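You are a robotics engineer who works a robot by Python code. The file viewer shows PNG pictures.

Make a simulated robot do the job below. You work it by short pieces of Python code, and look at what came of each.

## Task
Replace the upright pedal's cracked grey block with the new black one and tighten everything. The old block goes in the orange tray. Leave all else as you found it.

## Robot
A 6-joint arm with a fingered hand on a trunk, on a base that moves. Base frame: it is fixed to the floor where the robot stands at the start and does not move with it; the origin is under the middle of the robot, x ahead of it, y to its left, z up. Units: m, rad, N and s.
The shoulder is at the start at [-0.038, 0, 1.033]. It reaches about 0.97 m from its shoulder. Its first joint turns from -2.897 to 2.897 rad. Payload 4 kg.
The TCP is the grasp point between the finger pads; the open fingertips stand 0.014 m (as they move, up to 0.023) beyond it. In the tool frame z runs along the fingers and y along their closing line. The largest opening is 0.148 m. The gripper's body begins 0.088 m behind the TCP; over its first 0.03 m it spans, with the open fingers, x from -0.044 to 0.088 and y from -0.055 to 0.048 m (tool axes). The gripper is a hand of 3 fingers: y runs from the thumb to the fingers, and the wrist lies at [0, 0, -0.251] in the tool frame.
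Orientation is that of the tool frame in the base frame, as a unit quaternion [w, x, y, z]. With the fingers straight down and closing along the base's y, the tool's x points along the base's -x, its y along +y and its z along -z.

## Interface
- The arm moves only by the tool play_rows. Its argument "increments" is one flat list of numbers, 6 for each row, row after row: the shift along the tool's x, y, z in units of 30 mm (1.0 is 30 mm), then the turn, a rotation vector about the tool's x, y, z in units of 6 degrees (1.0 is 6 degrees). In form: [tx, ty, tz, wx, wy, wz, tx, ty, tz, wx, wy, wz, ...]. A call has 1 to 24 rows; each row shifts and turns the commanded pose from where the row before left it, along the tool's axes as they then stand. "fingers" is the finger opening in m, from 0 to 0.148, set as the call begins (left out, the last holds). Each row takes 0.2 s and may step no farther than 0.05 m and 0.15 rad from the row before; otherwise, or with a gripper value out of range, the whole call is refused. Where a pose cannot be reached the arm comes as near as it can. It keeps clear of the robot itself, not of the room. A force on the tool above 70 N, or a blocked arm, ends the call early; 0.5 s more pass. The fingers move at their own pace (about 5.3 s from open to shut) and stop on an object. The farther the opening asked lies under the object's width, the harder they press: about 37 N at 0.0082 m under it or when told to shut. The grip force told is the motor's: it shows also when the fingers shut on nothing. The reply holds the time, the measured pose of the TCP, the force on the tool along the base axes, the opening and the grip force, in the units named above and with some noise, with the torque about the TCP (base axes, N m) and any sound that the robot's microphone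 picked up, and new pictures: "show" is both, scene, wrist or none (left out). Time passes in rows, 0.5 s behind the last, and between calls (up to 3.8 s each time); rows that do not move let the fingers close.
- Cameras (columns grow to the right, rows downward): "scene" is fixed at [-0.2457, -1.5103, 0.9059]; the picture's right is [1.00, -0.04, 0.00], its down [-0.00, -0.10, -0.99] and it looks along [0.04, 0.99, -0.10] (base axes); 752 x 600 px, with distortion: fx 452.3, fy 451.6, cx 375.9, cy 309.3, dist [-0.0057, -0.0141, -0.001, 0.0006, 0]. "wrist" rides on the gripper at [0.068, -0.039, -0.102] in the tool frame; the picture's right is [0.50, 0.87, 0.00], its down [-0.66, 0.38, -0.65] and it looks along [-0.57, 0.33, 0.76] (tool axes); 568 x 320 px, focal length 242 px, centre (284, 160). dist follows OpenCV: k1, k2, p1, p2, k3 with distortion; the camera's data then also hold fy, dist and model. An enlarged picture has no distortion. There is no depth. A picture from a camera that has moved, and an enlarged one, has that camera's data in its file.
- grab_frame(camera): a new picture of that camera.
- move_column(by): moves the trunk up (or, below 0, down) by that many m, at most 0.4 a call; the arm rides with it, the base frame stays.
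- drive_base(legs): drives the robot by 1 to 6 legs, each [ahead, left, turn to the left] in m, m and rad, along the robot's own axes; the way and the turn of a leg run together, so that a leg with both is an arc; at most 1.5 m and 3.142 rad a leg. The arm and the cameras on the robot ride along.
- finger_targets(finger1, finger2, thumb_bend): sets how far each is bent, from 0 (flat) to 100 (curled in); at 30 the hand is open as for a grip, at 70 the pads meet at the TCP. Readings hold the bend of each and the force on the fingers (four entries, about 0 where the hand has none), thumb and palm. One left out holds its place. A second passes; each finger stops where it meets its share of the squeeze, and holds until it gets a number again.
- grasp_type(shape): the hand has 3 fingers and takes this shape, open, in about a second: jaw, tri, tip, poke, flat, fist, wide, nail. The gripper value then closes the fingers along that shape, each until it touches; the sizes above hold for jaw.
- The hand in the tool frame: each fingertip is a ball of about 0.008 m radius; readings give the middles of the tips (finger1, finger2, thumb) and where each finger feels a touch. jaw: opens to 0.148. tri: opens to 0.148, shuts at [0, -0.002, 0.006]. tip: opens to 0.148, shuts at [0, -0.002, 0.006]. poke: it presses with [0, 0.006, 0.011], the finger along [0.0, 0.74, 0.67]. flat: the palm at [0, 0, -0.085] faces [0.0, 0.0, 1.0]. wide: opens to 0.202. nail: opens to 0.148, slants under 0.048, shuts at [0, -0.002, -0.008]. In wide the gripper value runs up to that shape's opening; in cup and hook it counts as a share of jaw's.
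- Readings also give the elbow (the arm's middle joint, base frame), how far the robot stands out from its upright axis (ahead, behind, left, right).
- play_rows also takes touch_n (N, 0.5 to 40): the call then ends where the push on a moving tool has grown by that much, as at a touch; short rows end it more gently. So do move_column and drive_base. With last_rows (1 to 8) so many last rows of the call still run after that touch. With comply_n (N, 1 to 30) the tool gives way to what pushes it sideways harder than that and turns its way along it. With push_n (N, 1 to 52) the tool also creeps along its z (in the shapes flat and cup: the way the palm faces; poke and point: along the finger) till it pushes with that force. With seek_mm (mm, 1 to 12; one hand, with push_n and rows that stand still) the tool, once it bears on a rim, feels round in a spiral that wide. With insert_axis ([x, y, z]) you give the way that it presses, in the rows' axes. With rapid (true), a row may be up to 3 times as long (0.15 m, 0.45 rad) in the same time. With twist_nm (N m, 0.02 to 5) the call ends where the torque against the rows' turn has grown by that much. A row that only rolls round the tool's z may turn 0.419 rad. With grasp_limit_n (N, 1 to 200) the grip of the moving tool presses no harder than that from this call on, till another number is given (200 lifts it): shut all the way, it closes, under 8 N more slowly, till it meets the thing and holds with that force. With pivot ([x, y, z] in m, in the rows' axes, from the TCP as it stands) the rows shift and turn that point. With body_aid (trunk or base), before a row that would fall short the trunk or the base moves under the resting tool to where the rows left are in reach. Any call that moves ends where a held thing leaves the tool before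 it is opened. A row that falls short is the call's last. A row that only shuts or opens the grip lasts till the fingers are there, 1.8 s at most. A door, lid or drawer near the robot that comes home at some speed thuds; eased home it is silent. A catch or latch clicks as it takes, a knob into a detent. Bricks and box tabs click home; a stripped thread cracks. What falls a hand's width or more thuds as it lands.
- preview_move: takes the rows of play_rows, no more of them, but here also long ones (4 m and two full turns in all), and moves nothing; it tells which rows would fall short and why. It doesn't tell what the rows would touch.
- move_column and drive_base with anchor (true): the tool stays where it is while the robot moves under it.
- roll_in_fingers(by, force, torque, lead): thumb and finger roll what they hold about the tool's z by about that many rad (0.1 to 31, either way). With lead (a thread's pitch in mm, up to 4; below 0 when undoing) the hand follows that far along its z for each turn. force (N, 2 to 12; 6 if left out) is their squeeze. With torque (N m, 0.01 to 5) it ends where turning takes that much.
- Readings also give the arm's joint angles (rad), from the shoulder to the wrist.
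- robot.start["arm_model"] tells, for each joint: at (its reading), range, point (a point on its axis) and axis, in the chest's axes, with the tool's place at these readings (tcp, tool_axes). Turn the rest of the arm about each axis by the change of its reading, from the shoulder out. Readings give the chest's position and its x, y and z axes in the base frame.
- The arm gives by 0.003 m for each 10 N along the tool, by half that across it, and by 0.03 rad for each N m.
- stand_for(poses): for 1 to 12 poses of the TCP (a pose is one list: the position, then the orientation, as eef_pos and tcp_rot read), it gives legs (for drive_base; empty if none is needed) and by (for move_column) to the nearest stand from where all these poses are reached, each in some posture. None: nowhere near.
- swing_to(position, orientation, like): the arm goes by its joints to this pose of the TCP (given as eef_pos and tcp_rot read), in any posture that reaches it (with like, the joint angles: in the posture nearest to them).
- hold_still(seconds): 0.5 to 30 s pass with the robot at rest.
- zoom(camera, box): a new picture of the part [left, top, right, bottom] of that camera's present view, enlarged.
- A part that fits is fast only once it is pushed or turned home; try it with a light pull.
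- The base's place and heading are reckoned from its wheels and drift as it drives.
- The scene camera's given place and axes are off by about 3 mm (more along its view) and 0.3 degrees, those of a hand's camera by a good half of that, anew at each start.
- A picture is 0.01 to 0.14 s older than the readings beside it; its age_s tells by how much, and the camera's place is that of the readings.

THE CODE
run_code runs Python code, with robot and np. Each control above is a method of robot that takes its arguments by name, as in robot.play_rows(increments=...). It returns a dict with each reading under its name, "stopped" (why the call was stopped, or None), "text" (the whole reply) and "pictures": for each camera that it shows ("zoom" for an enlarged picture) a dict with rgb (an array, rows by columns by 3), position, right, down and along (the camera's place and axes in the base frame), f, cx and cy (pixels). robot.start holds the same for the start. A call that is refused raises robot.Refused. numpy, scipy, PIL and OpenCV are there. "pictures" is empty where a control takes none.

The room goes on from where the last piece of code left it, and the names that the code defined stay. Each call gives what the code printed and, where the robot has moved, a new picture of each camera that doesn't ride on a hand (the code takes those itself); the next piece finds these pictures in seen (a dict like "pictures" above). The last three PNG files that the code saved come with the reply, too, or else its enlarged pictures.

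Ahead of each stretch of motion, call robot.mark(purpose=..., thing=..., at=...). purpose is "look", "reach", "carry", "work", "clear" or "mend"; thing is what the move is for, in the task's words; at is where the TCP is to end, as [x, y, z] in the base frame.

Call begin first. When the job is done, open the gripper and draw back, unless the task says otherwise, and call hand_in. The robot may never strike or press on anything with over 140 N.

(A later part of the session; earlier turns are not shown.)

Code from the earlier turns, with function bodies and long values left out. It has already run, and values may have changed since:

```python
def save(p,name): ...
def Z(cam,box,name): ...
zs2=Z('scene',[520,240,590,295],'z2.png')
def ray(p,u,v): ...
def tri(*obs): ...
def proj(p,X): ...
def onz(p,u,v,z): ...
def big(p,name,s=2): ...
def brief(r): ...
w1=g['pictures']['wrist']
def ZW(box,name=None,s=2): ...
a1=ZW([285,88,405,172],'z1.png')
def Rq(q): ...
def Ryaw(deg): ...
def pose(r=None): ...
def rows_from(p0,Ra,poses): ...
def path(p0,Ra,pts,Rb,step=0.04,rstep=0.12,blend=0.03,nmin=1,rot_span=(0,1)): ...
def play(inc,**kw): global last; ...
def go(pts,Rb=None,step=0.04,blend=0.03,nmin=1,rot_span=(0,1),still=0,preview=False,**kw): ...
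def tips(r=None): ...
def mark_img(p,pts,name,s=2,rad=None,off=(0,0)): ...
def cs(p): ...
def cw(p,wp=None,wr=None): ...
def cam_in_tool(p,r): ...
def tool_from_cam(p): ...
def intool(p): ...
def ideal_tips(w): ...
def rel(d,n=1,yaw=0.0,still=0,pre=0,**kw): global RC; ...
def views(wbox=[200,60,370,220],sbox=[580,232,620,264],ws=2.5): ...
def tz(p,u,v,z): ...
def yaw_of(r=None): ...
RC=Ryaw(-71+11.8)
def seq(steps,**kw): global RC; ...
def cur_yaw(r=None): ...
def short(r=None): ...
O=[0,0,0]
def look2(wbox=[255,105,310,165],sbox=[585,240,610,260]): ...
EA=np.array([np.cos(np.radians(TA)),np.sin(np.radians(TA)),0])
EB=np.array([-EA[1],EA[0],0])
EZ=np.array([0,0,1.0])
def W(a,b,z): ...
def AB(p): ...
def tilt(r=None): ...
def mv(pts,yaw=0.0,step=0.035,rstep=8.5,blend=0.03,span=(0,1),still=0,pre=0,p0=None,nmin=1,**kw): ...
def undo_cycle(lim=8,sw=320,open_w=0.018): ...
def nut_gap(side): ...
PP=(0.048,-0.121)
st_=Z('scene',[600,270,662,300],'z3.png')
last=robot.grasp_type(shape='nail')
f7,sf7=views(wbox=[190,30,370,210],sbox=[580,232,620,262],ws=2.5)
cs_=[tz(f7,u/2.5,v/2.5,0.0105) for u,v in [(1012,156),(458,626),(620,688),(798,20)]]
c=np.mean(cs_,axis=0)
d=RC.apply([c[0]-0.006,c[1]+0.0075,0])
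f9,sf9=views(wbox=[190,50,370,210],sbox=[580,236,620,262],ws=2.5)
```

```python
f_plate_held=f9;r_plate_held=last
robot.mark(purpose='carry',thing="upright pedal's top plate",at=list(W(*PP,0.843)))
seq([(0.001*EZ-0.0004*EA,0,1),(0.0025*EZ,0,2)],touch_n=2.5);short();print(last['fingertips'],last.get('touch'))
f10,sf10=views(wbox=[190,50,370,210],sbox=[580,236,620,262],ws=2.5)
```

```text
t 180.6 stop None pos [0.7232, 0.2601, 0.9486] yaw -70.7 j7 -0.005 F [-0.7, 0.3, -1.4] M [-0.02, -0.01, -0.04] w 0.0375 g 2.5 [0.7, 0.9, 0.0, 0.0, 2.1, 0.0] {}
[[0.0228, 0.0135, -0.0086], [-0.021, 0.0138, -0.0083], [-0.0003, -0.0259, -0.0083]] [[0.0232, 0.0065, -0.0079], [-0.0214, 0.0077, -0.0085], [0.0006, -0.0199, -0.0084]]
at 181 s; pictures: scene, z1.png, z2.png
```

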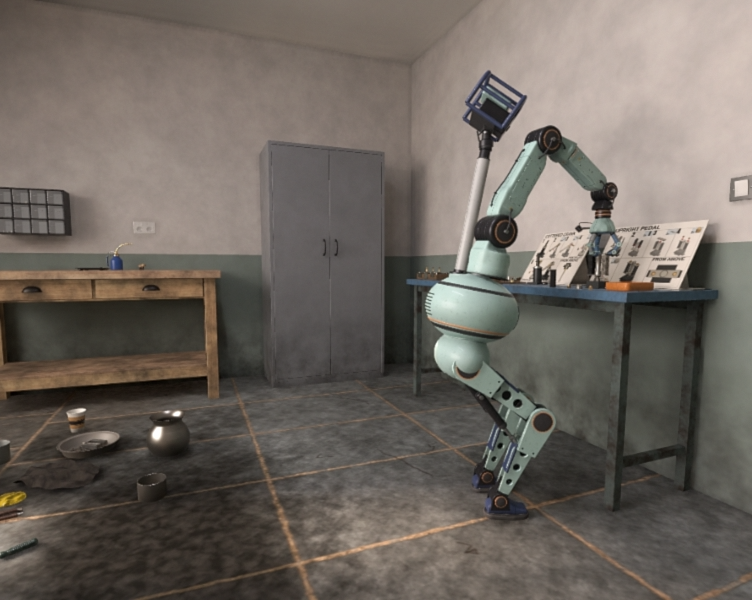

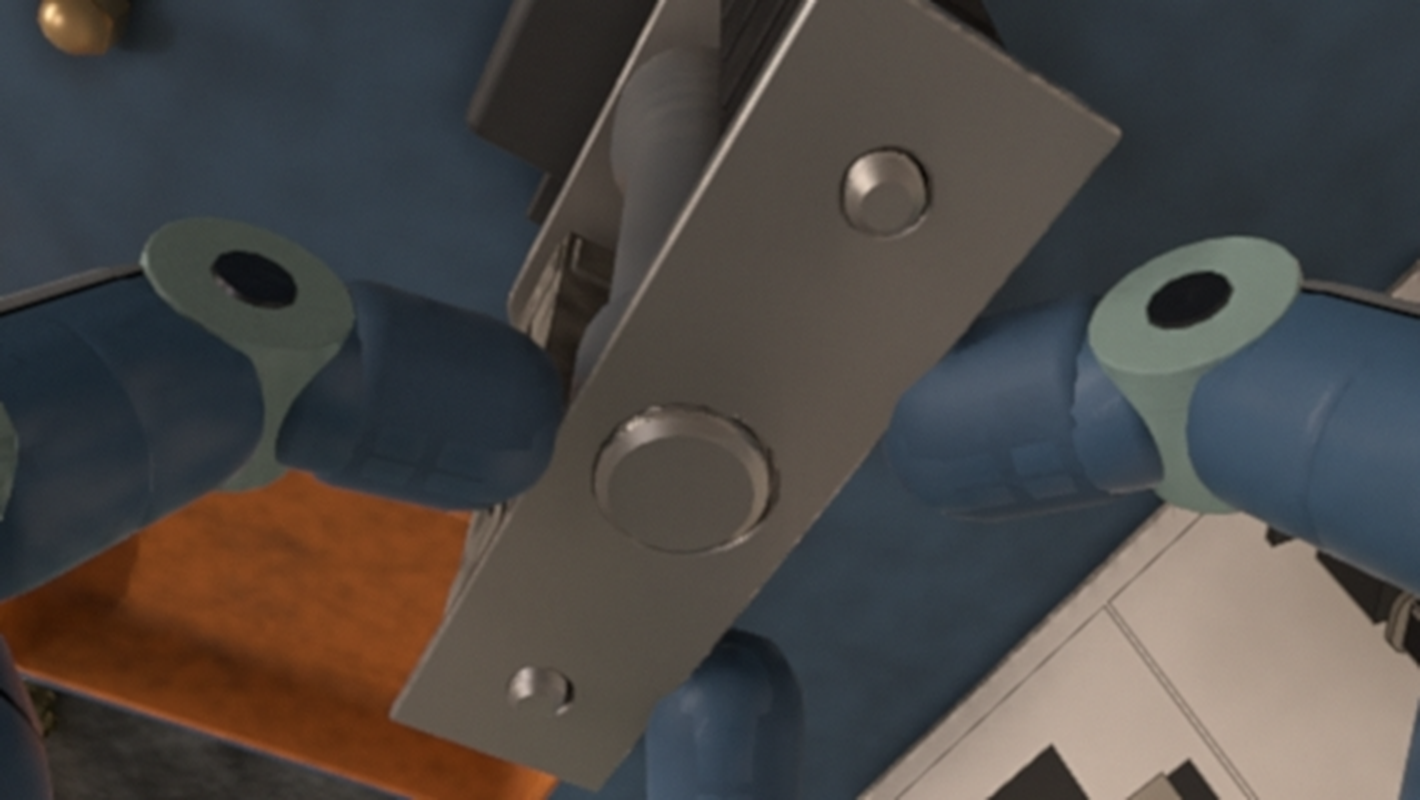

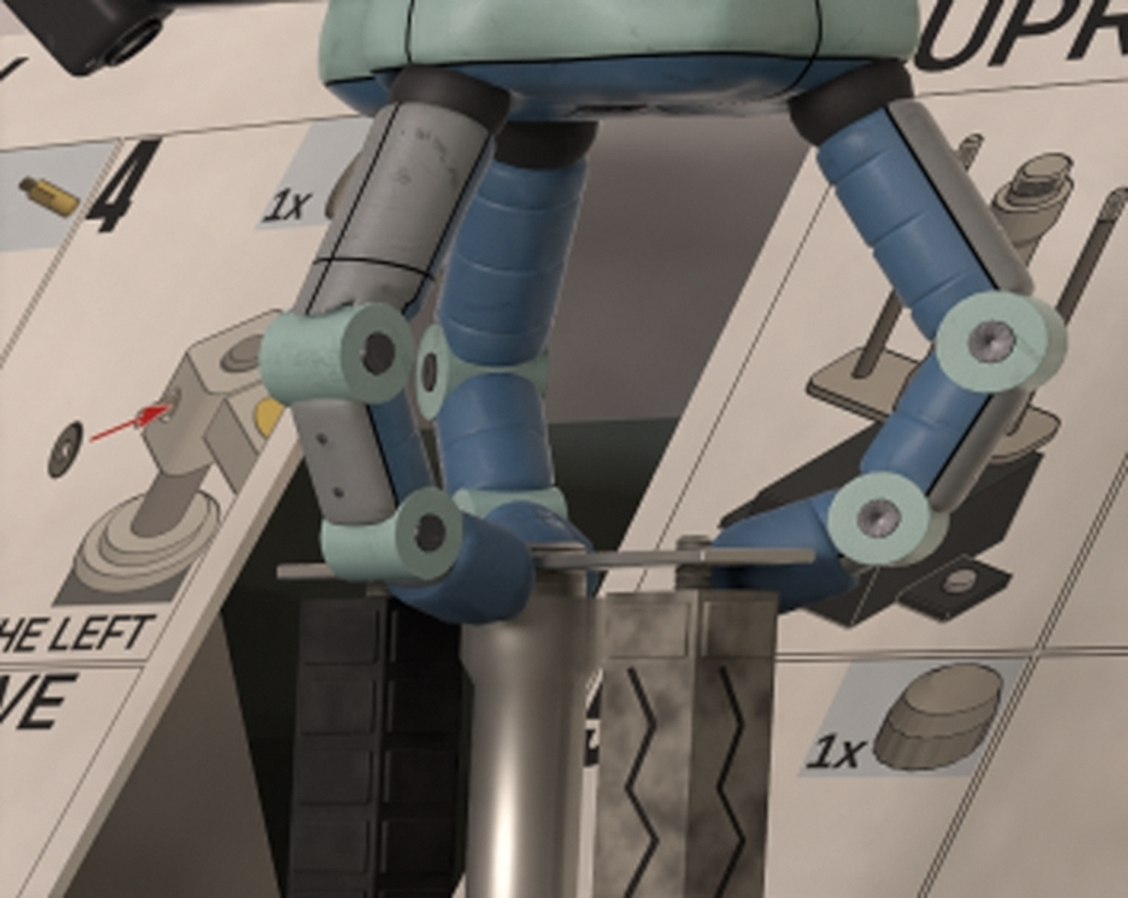

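```python
seq([(0.006*EZ-0.0002*EA,0,3),(0.008*EZ,0,2)],touch_n=2.5);short();print(last['fingertips'],last.get('touch'))
f11,sf11=views(wbox=[190,50,370,210],sbox=[580,236,620,262],ws=2.5);r11=last
# tray rim from the wrist views taken so far
print(tri((cs(st_),72,264),(cw(a1),770/2,172/2)))
for n,u,v in [('farright',548,765),('nearright',108,600),('long side',680,590),('long side2',625,670)]:
    pass
zt=ZW([130,100,300,220],'z3.png',2.5)
```

```text
t 182.0 stop None pos [0.7224, 0.2605, 0.9633] yaw -70.7 j7 -0.005 F [0.1, -0.3, -1.2] M [0.01, 0.0, 0.02] w 0.0375 g 2.7 [0.9, 1.0, 0.1, 0.0, 1.8, 0.0] {}
[[0.0228, 0.0135, -0.0086], [-0.021, 0.0138, -0.0083], [-0.0003, -0.0259, -0.0083]] [[0.0216, 0.0076, -0.0091], [-0.0219, 0.0074, -0.0081], [-0.0007, -0.0195, -0.0078]]
(array([0.677 , 0.1323, 0.8501]), [0.0003606291866193344, 0.00036062918661940044])
at 182 s; pictures: scene, z1.png, z2.png, z3.png
```

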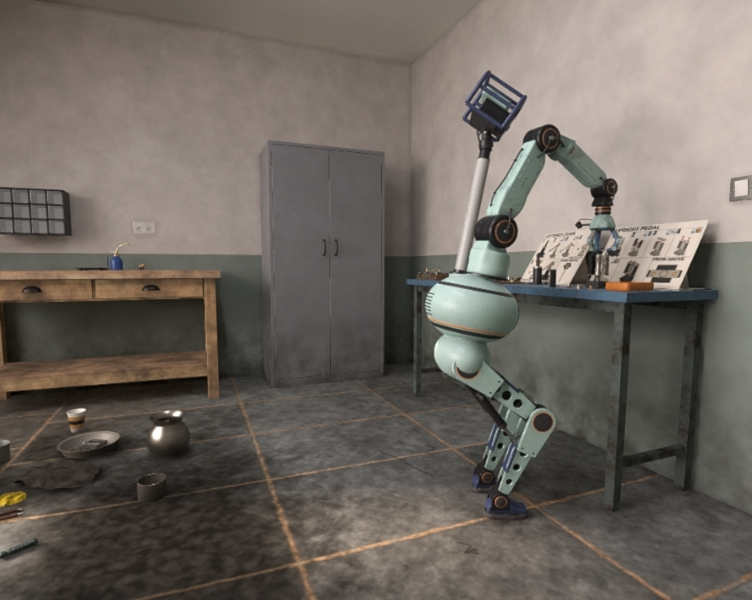

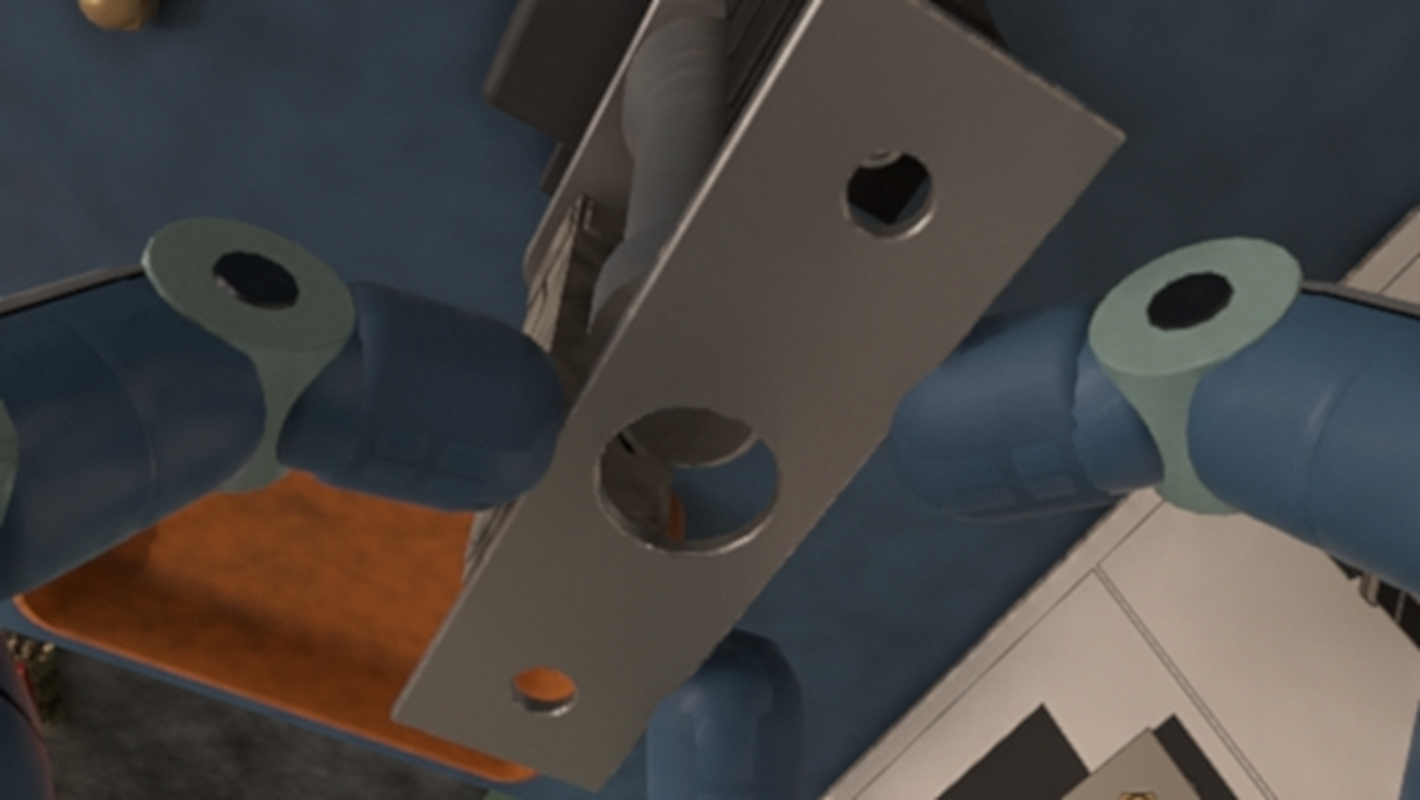

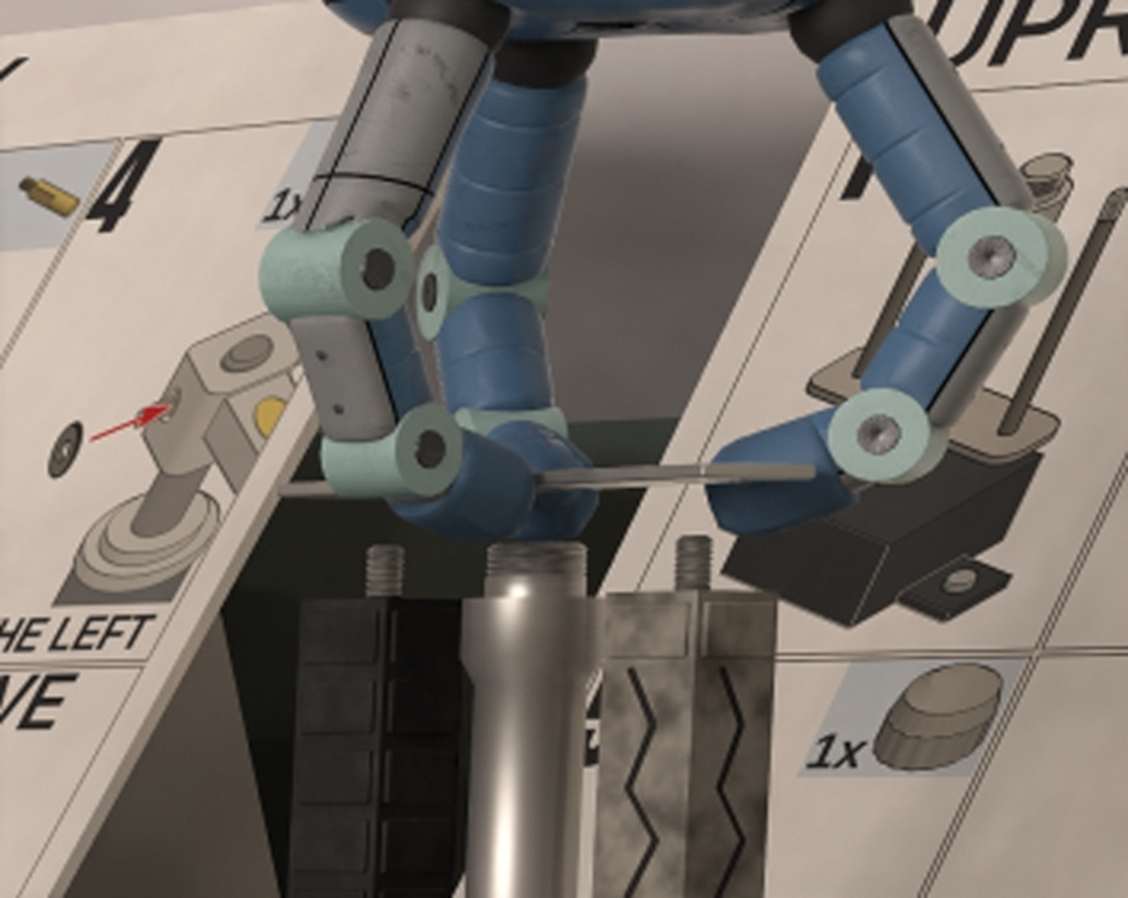

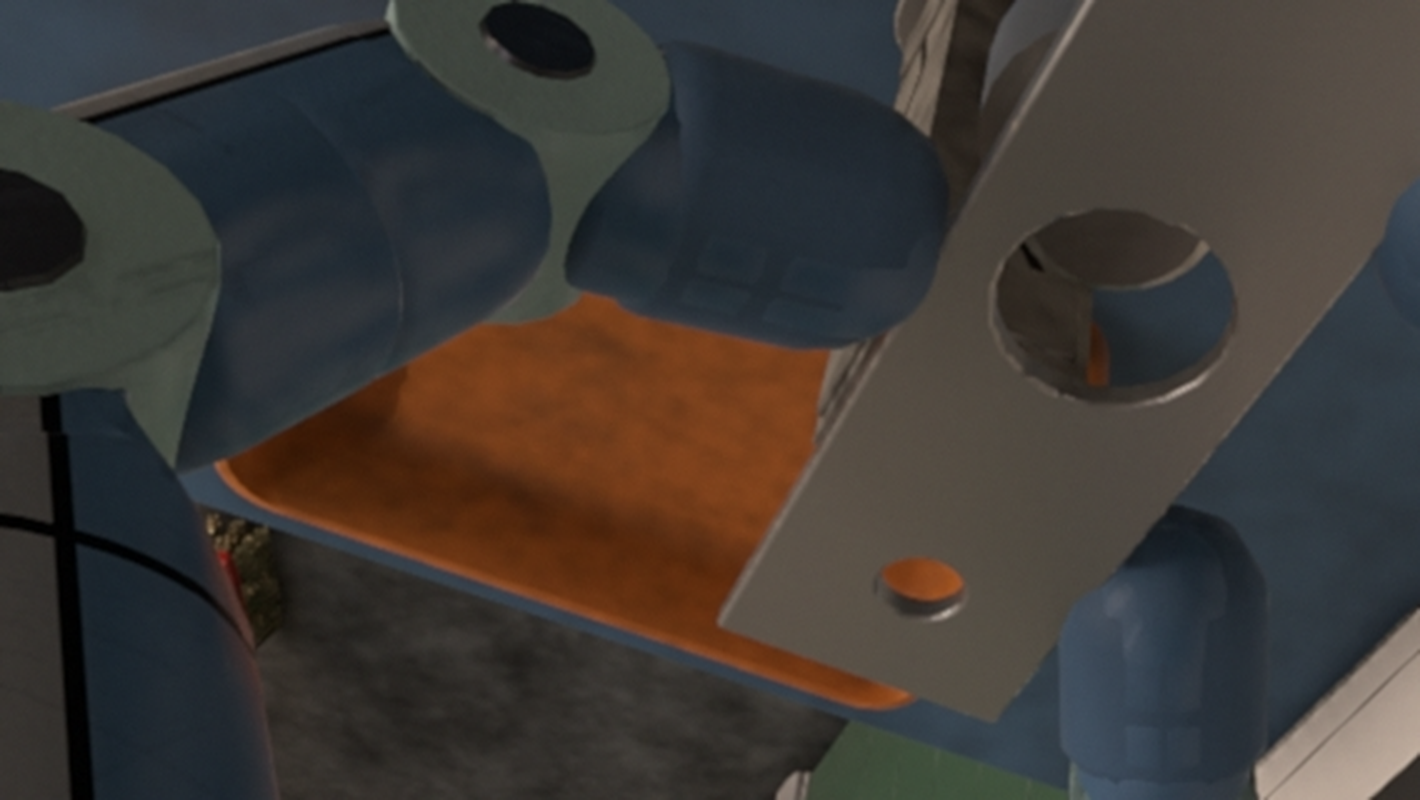

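```python
PP=(0.049,-0.120)
mv([np.array(last['eef_pos'])+0.022*EZ,W(*PP,0.98),W(*PP,0.860)],yaw=45,step=0.025,span=(0.1,0.6),blend=0.025);short();print(last['fingertips'],last.get('touch'))
g1,sg1=views(wbox=[160,20,400,220],sbox=[605,255,660,298],ws=2.5)
```

```text
t 184.8 stop None pos [0.8003, 0.1669, 0.8587] yaw -26.0 j7 -1.038 F [0.7, -0.3, -0.3] M [0.01, -0.01, 0.03] w 0.0375 g 2.7 [0.8, 1.0, 0.1, 0.1, 1.9, 0.0] {}
[[0.0228, 0.0135, -0.0086], [-0.021, 0.0138, -0.0083], [-0.0003, -0.0259, -0.0083]] [[0.022, 0.0075, -0.0091], [-0.0227, 0.0066, -0.008], [0.0001, -0.0188, -0.0081]]
at 185 s; pictures: scene, z1.png, z2.png
```

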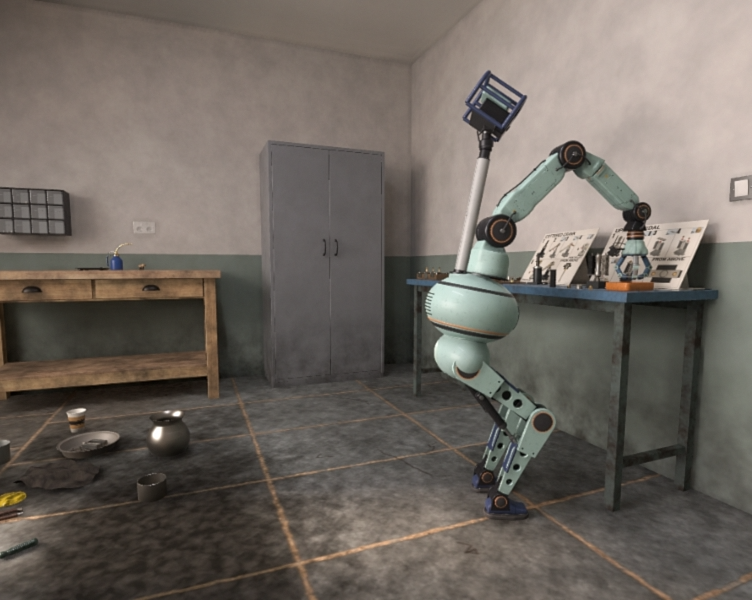

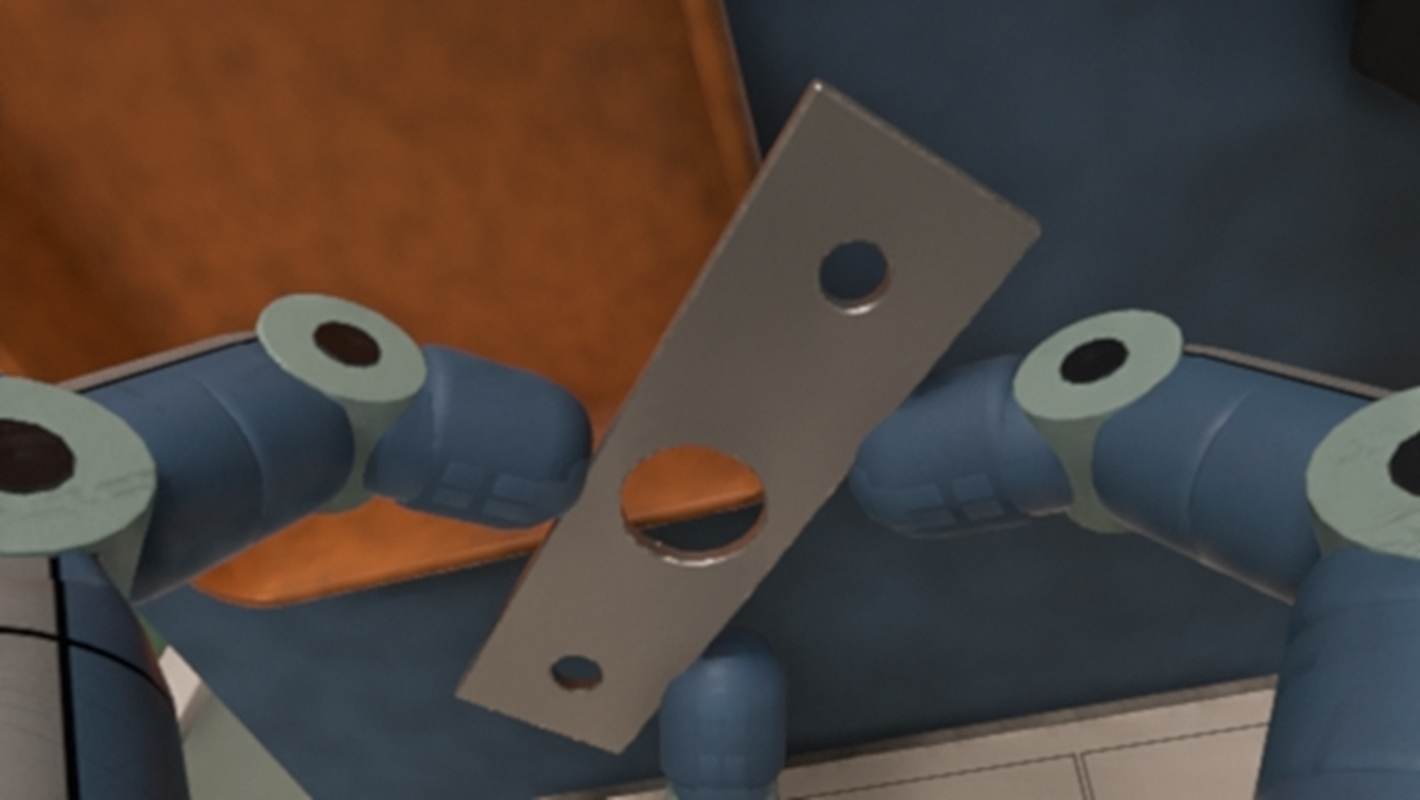

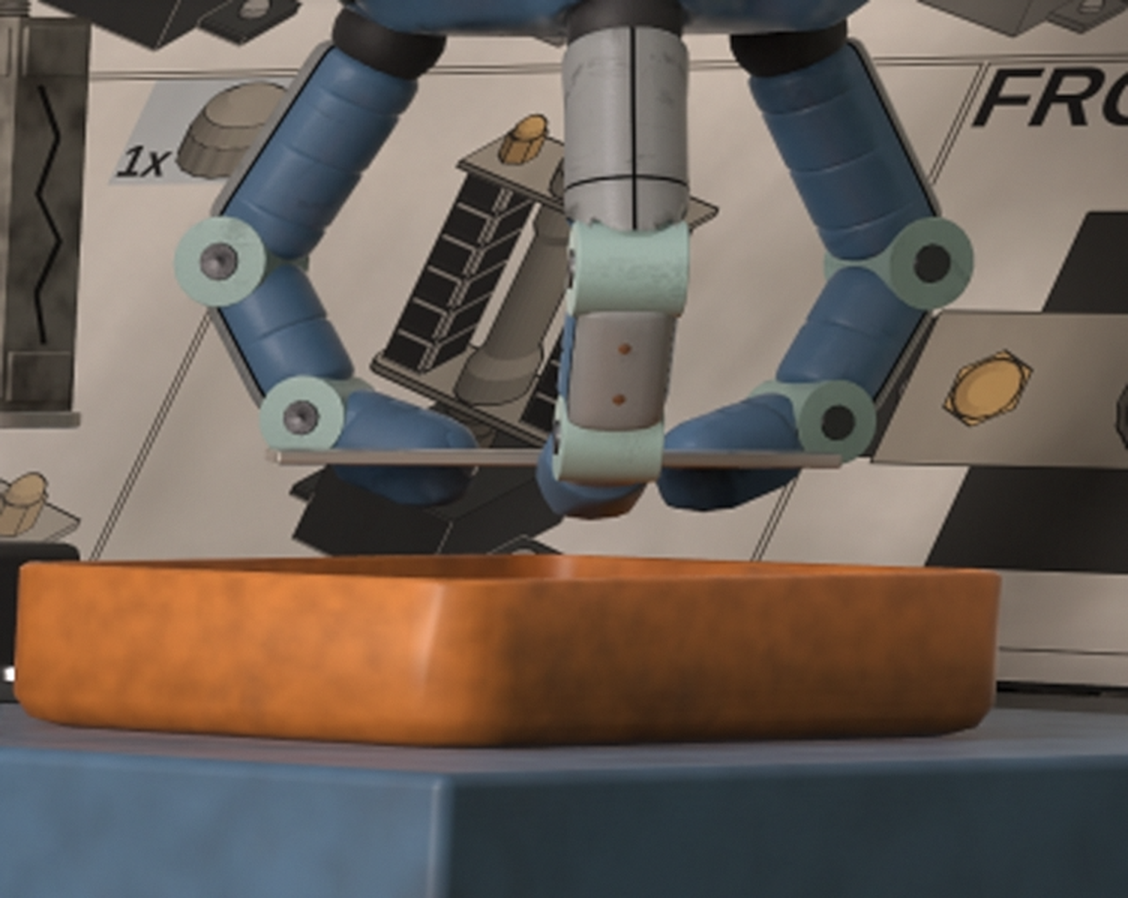

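```python
L1=[tz(g1,u/2.5,v/2.5,0.0095)[:2] for u,v in [(722,0),(758,160)]]
L2=[tz(g1,u/2.5,v/2.5,0.0095)[:2] for u,v in [(290,603),(535,553),(640,527),(755,503)]]
print(L1,L2)
def inter(a,b,c,d):
    t=np.linalg.solve(np.array([b-a,c-d]).T,c-a);return a+t[0]*(b-a)
cor=inter(L1[0],L1[1],L2[0],L2[2]);print('corner',cor,np.degrees(np.arctan2(*(L1[1]-L1[0])[::-1])),np.degrees(np.arctan2(*(L2[2]-L2[0])[::-1])))
pc=[tz(g1,u/2.5,v/2.5,-0.0103) for u,v in [(818,82),(1042,232),(621,754),(455,696)]];print(pc,np.mean(pc,axis=0))
```

```text
[array([ 0.0499, -0.028 ]), array([ 0.0382, -0.0166])] [array([-0.0573, -0.0454]), array([-0.0282, -0.0158]), array([-0.0158, -0.0043]), array([-0.0034,  0.0081])]
corner [0.0047 0.0159] 135.82514757897818 44.6518204810254
[array([ 0.0519, -0.0194, -0.0103]), array([ 0.0515,  0.0069, -0.0103]), array([-0.0417,  0.007 , -0.0103]), array([-0.0417, -0.0193, -0.0103])] [ 0.005  -0.0062 -0.0103]
at 185 s; pictures: none, as the robot has not moved
```

```python
d=RC.apply([0.004,-0.001,0])
seq([(d-0.005*EZ,0,2),(-0.008*EZ,0,2),(-0.004*EZ,0,3)],touch_n=1.2);short();print(last['fingertips'],last.get('touch'))
g2,sg2=views(wbox=[160,20,400,220],sbox=[605,255,660,298],ws=2.5)
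```

```text
t 186.7 stop None pos [0.7963, 0.168, 0.8425] yaw -26.0 j7 -1.035 F [-0.5, 0.6, -0.2] M [0.01, 0.02, -0.01] w 0.0375 g 3.0 [0.8, 1.0, 0.1, 0.0, 1.8, 0.0] {}
[[0.0228, 0.0135, -0.0086], [-0.021, 0.0138, -0.0083], [-0.0003, -0.0259, -0.0083]] [[0.0221, 0.0073, -0.0089], [-0.0219, 0.0065, -0.0081], [0.0005, -0.0189, -0.0078]]
at 187 s; pictures: scene, z1.png, z2.png
```

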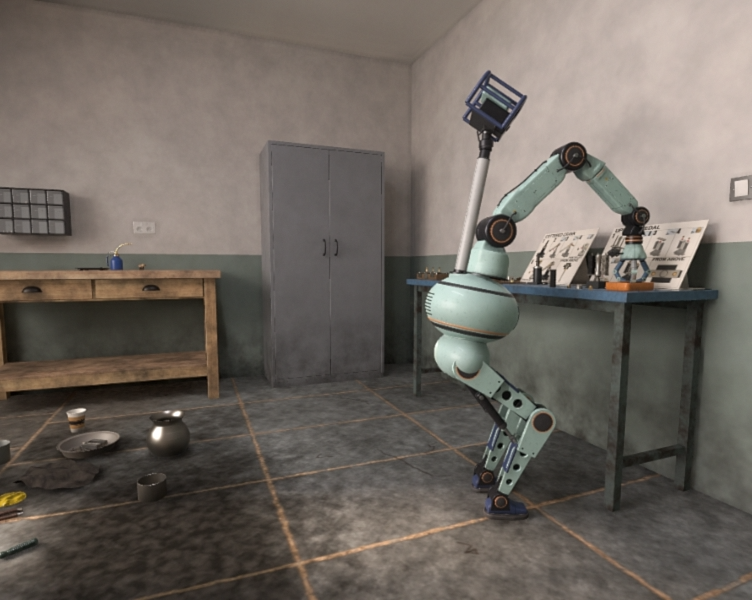

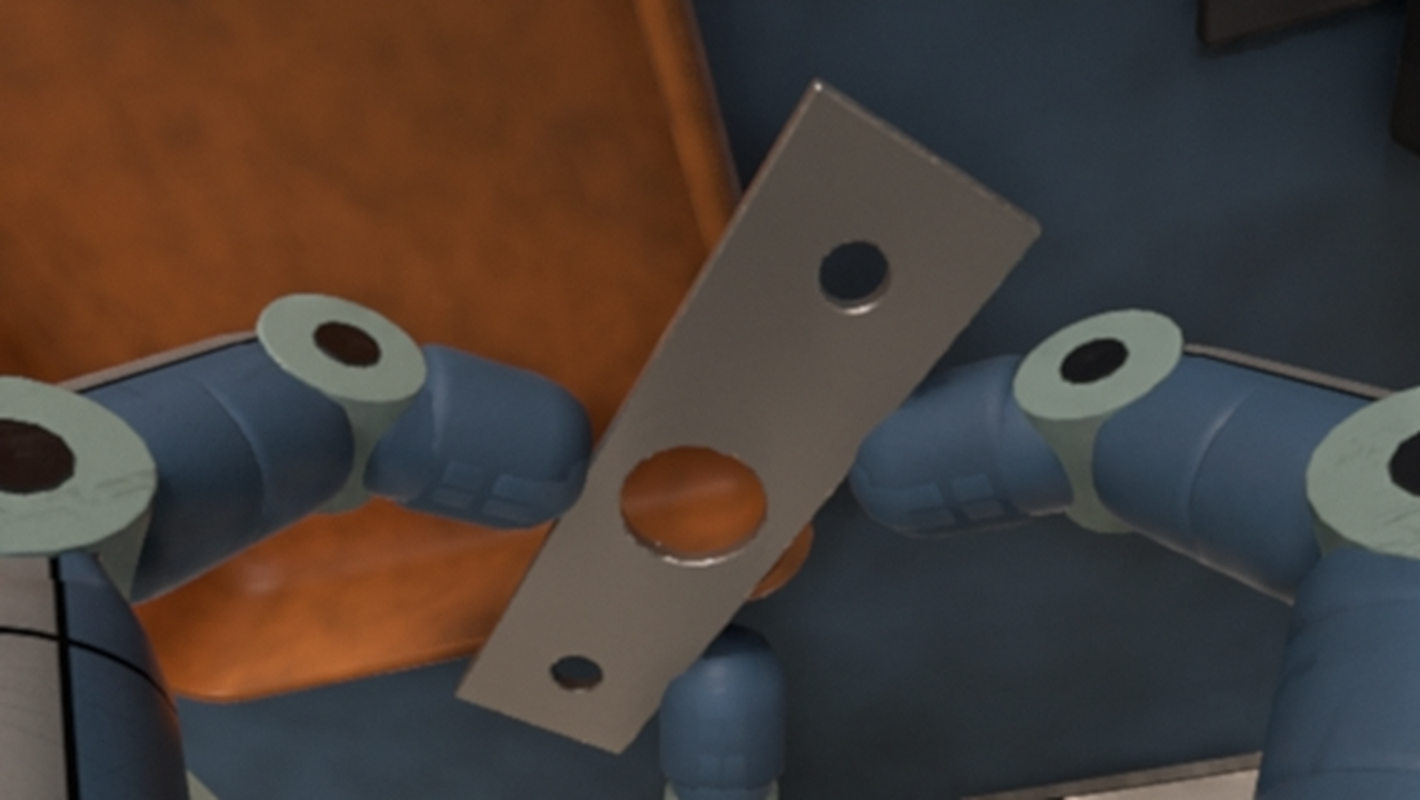

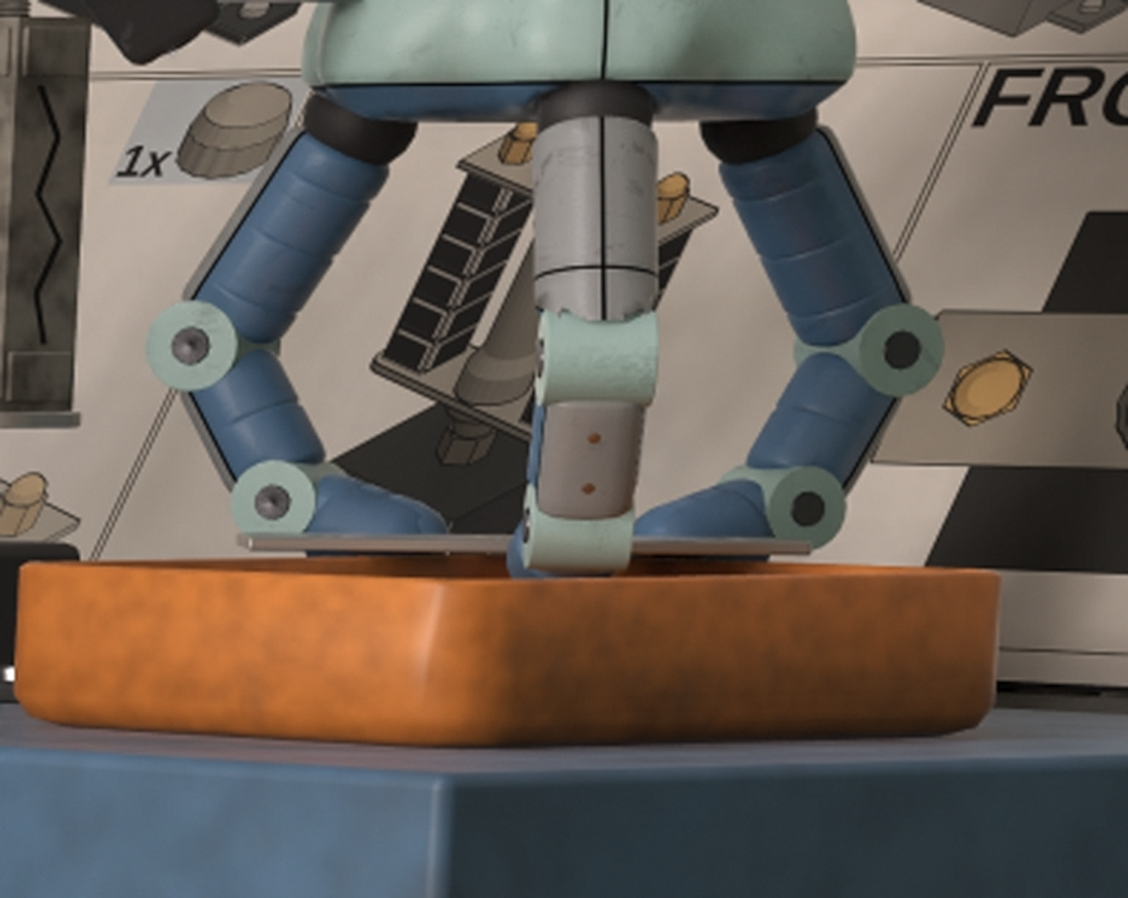

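```python
seq([(-0.0012*EZ,0,1)],touch_n=1.2);short()
robot.mark(purpose='clear',thing="upright pedal's top plate",at=list(last['eef_pos']))
seq([(O,0,1)],fingers=0.047);short();print(last['fingertips'])
r_platepark=last
g3,sg3=views(wbox=[160,20,400,220],sbox=[605,255,660,298],ws=2.5)
print('crank stand',AB(onz(cs(zs2),187,478,0.82)),AB(onz(cw(w1),1095/2,385/2,0.83)),'new block',AB(onz(cs(zs2),352,511,0.82)))
```

```text
t 187.2 stop None pos [0.7958, 0.1666, 0.8422] yaw -26.0 j7 -1.035 F [-0.4, -0.6, 0.2] M [-0.03, -0.01, 0.01] w 0.0375 g 2.5 [0.8, 1.0, 0.1, 0.0, 1.8, 0.0] {}
t 188.3 stop None pos [0.7957, 0.1666, 0.8425] yaw -26.0 j7 -1.035 F [-0.21, 0.29, -0.07] M [-0.03, 0.0, 0.01] w 0.048 g 0.1 [0.0, 0.1, 0.0, 0.1, 0.1, 0.0] {}
[[0.0263, 0.0162, -0.0099], [-0.0268, 0.016, -0.0078], [-0.0004, -0.0303, -0.0082]]
crank stand [0.101  0.4598 0.82  ] [0.0669 0.4312 0.83  ] new block [-0.0798  0.1568  0.82  ]
at 188 s; pictures: scene, z1.png, z2.png
```

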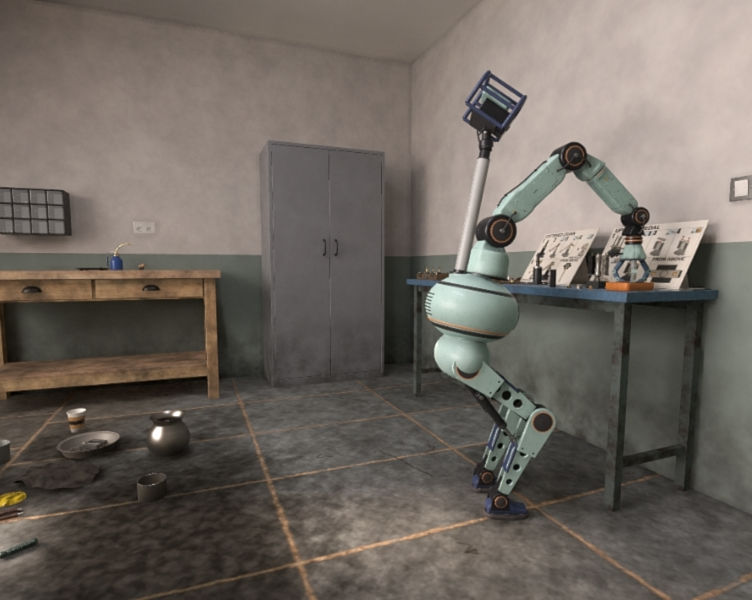

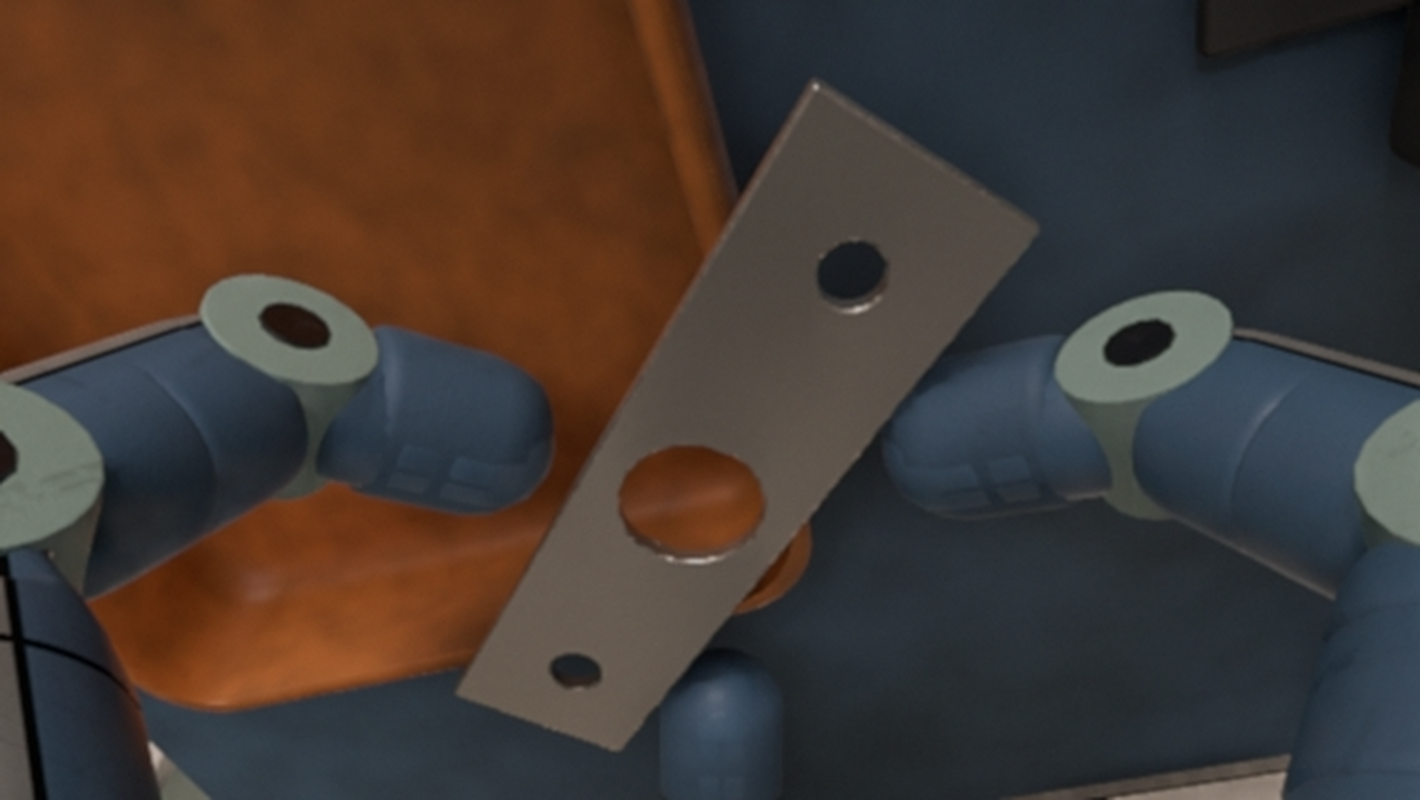

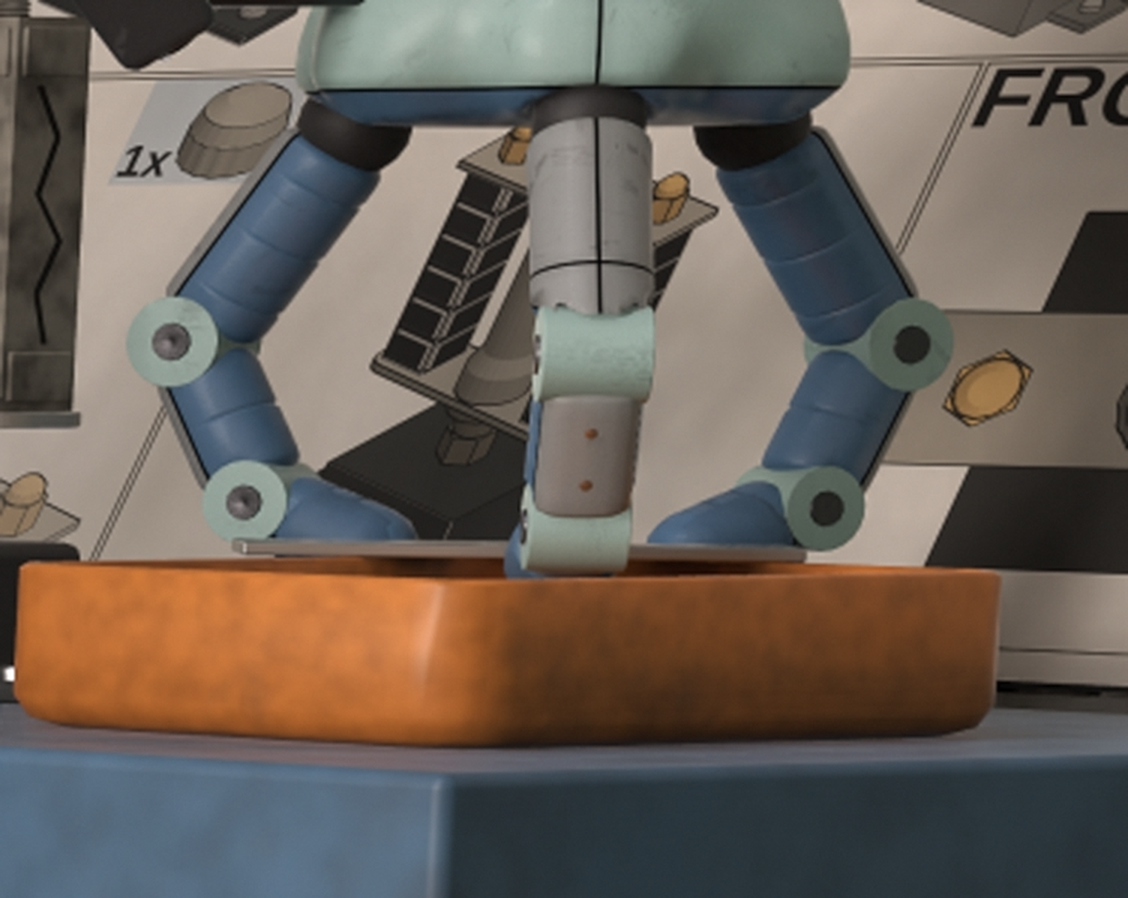

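```python
robot.mark(purpose='reach',thing="cracked grey block",at=list(W(0,-0.0303,0.932)))
p0=np.array(last['eef_pos']);ty=RC.apply([0,1,0])
ROD=np.array([0.7258,0.2325,0])
HB=ROD+0.003*EB
mv([p0+0.0015*ty+0.003*EZ,p0+0.0015*ty+0.14*EZ,HB+0.99*EZ,HB+0.972*EZ],yaw=45,span=(0.35,0.9),step=0.03);short();print(tilt())
h1,sh1=views(wbox=[215,70,350,200],sbox=[580,232,625,275],ws=2.5)
st2=Z('scene',[600,270,662,300],'z3.png')
```

```text
t 190.7 stop None pos [0.7254, 0.2362, 0.9706] yaw 19.6 j7 -1.637 F [-0.5, -0.6, 0.2] M [0.02, -0.03, -0.02] w 0.048 g 0.1 [0.1, 0.0, 0.1, 0.1, 0.0, 0.0] {}
[ 0.0027 -0.0036]
at 191 s; pictures: scene, z1.png, z2.png, z3.png
```

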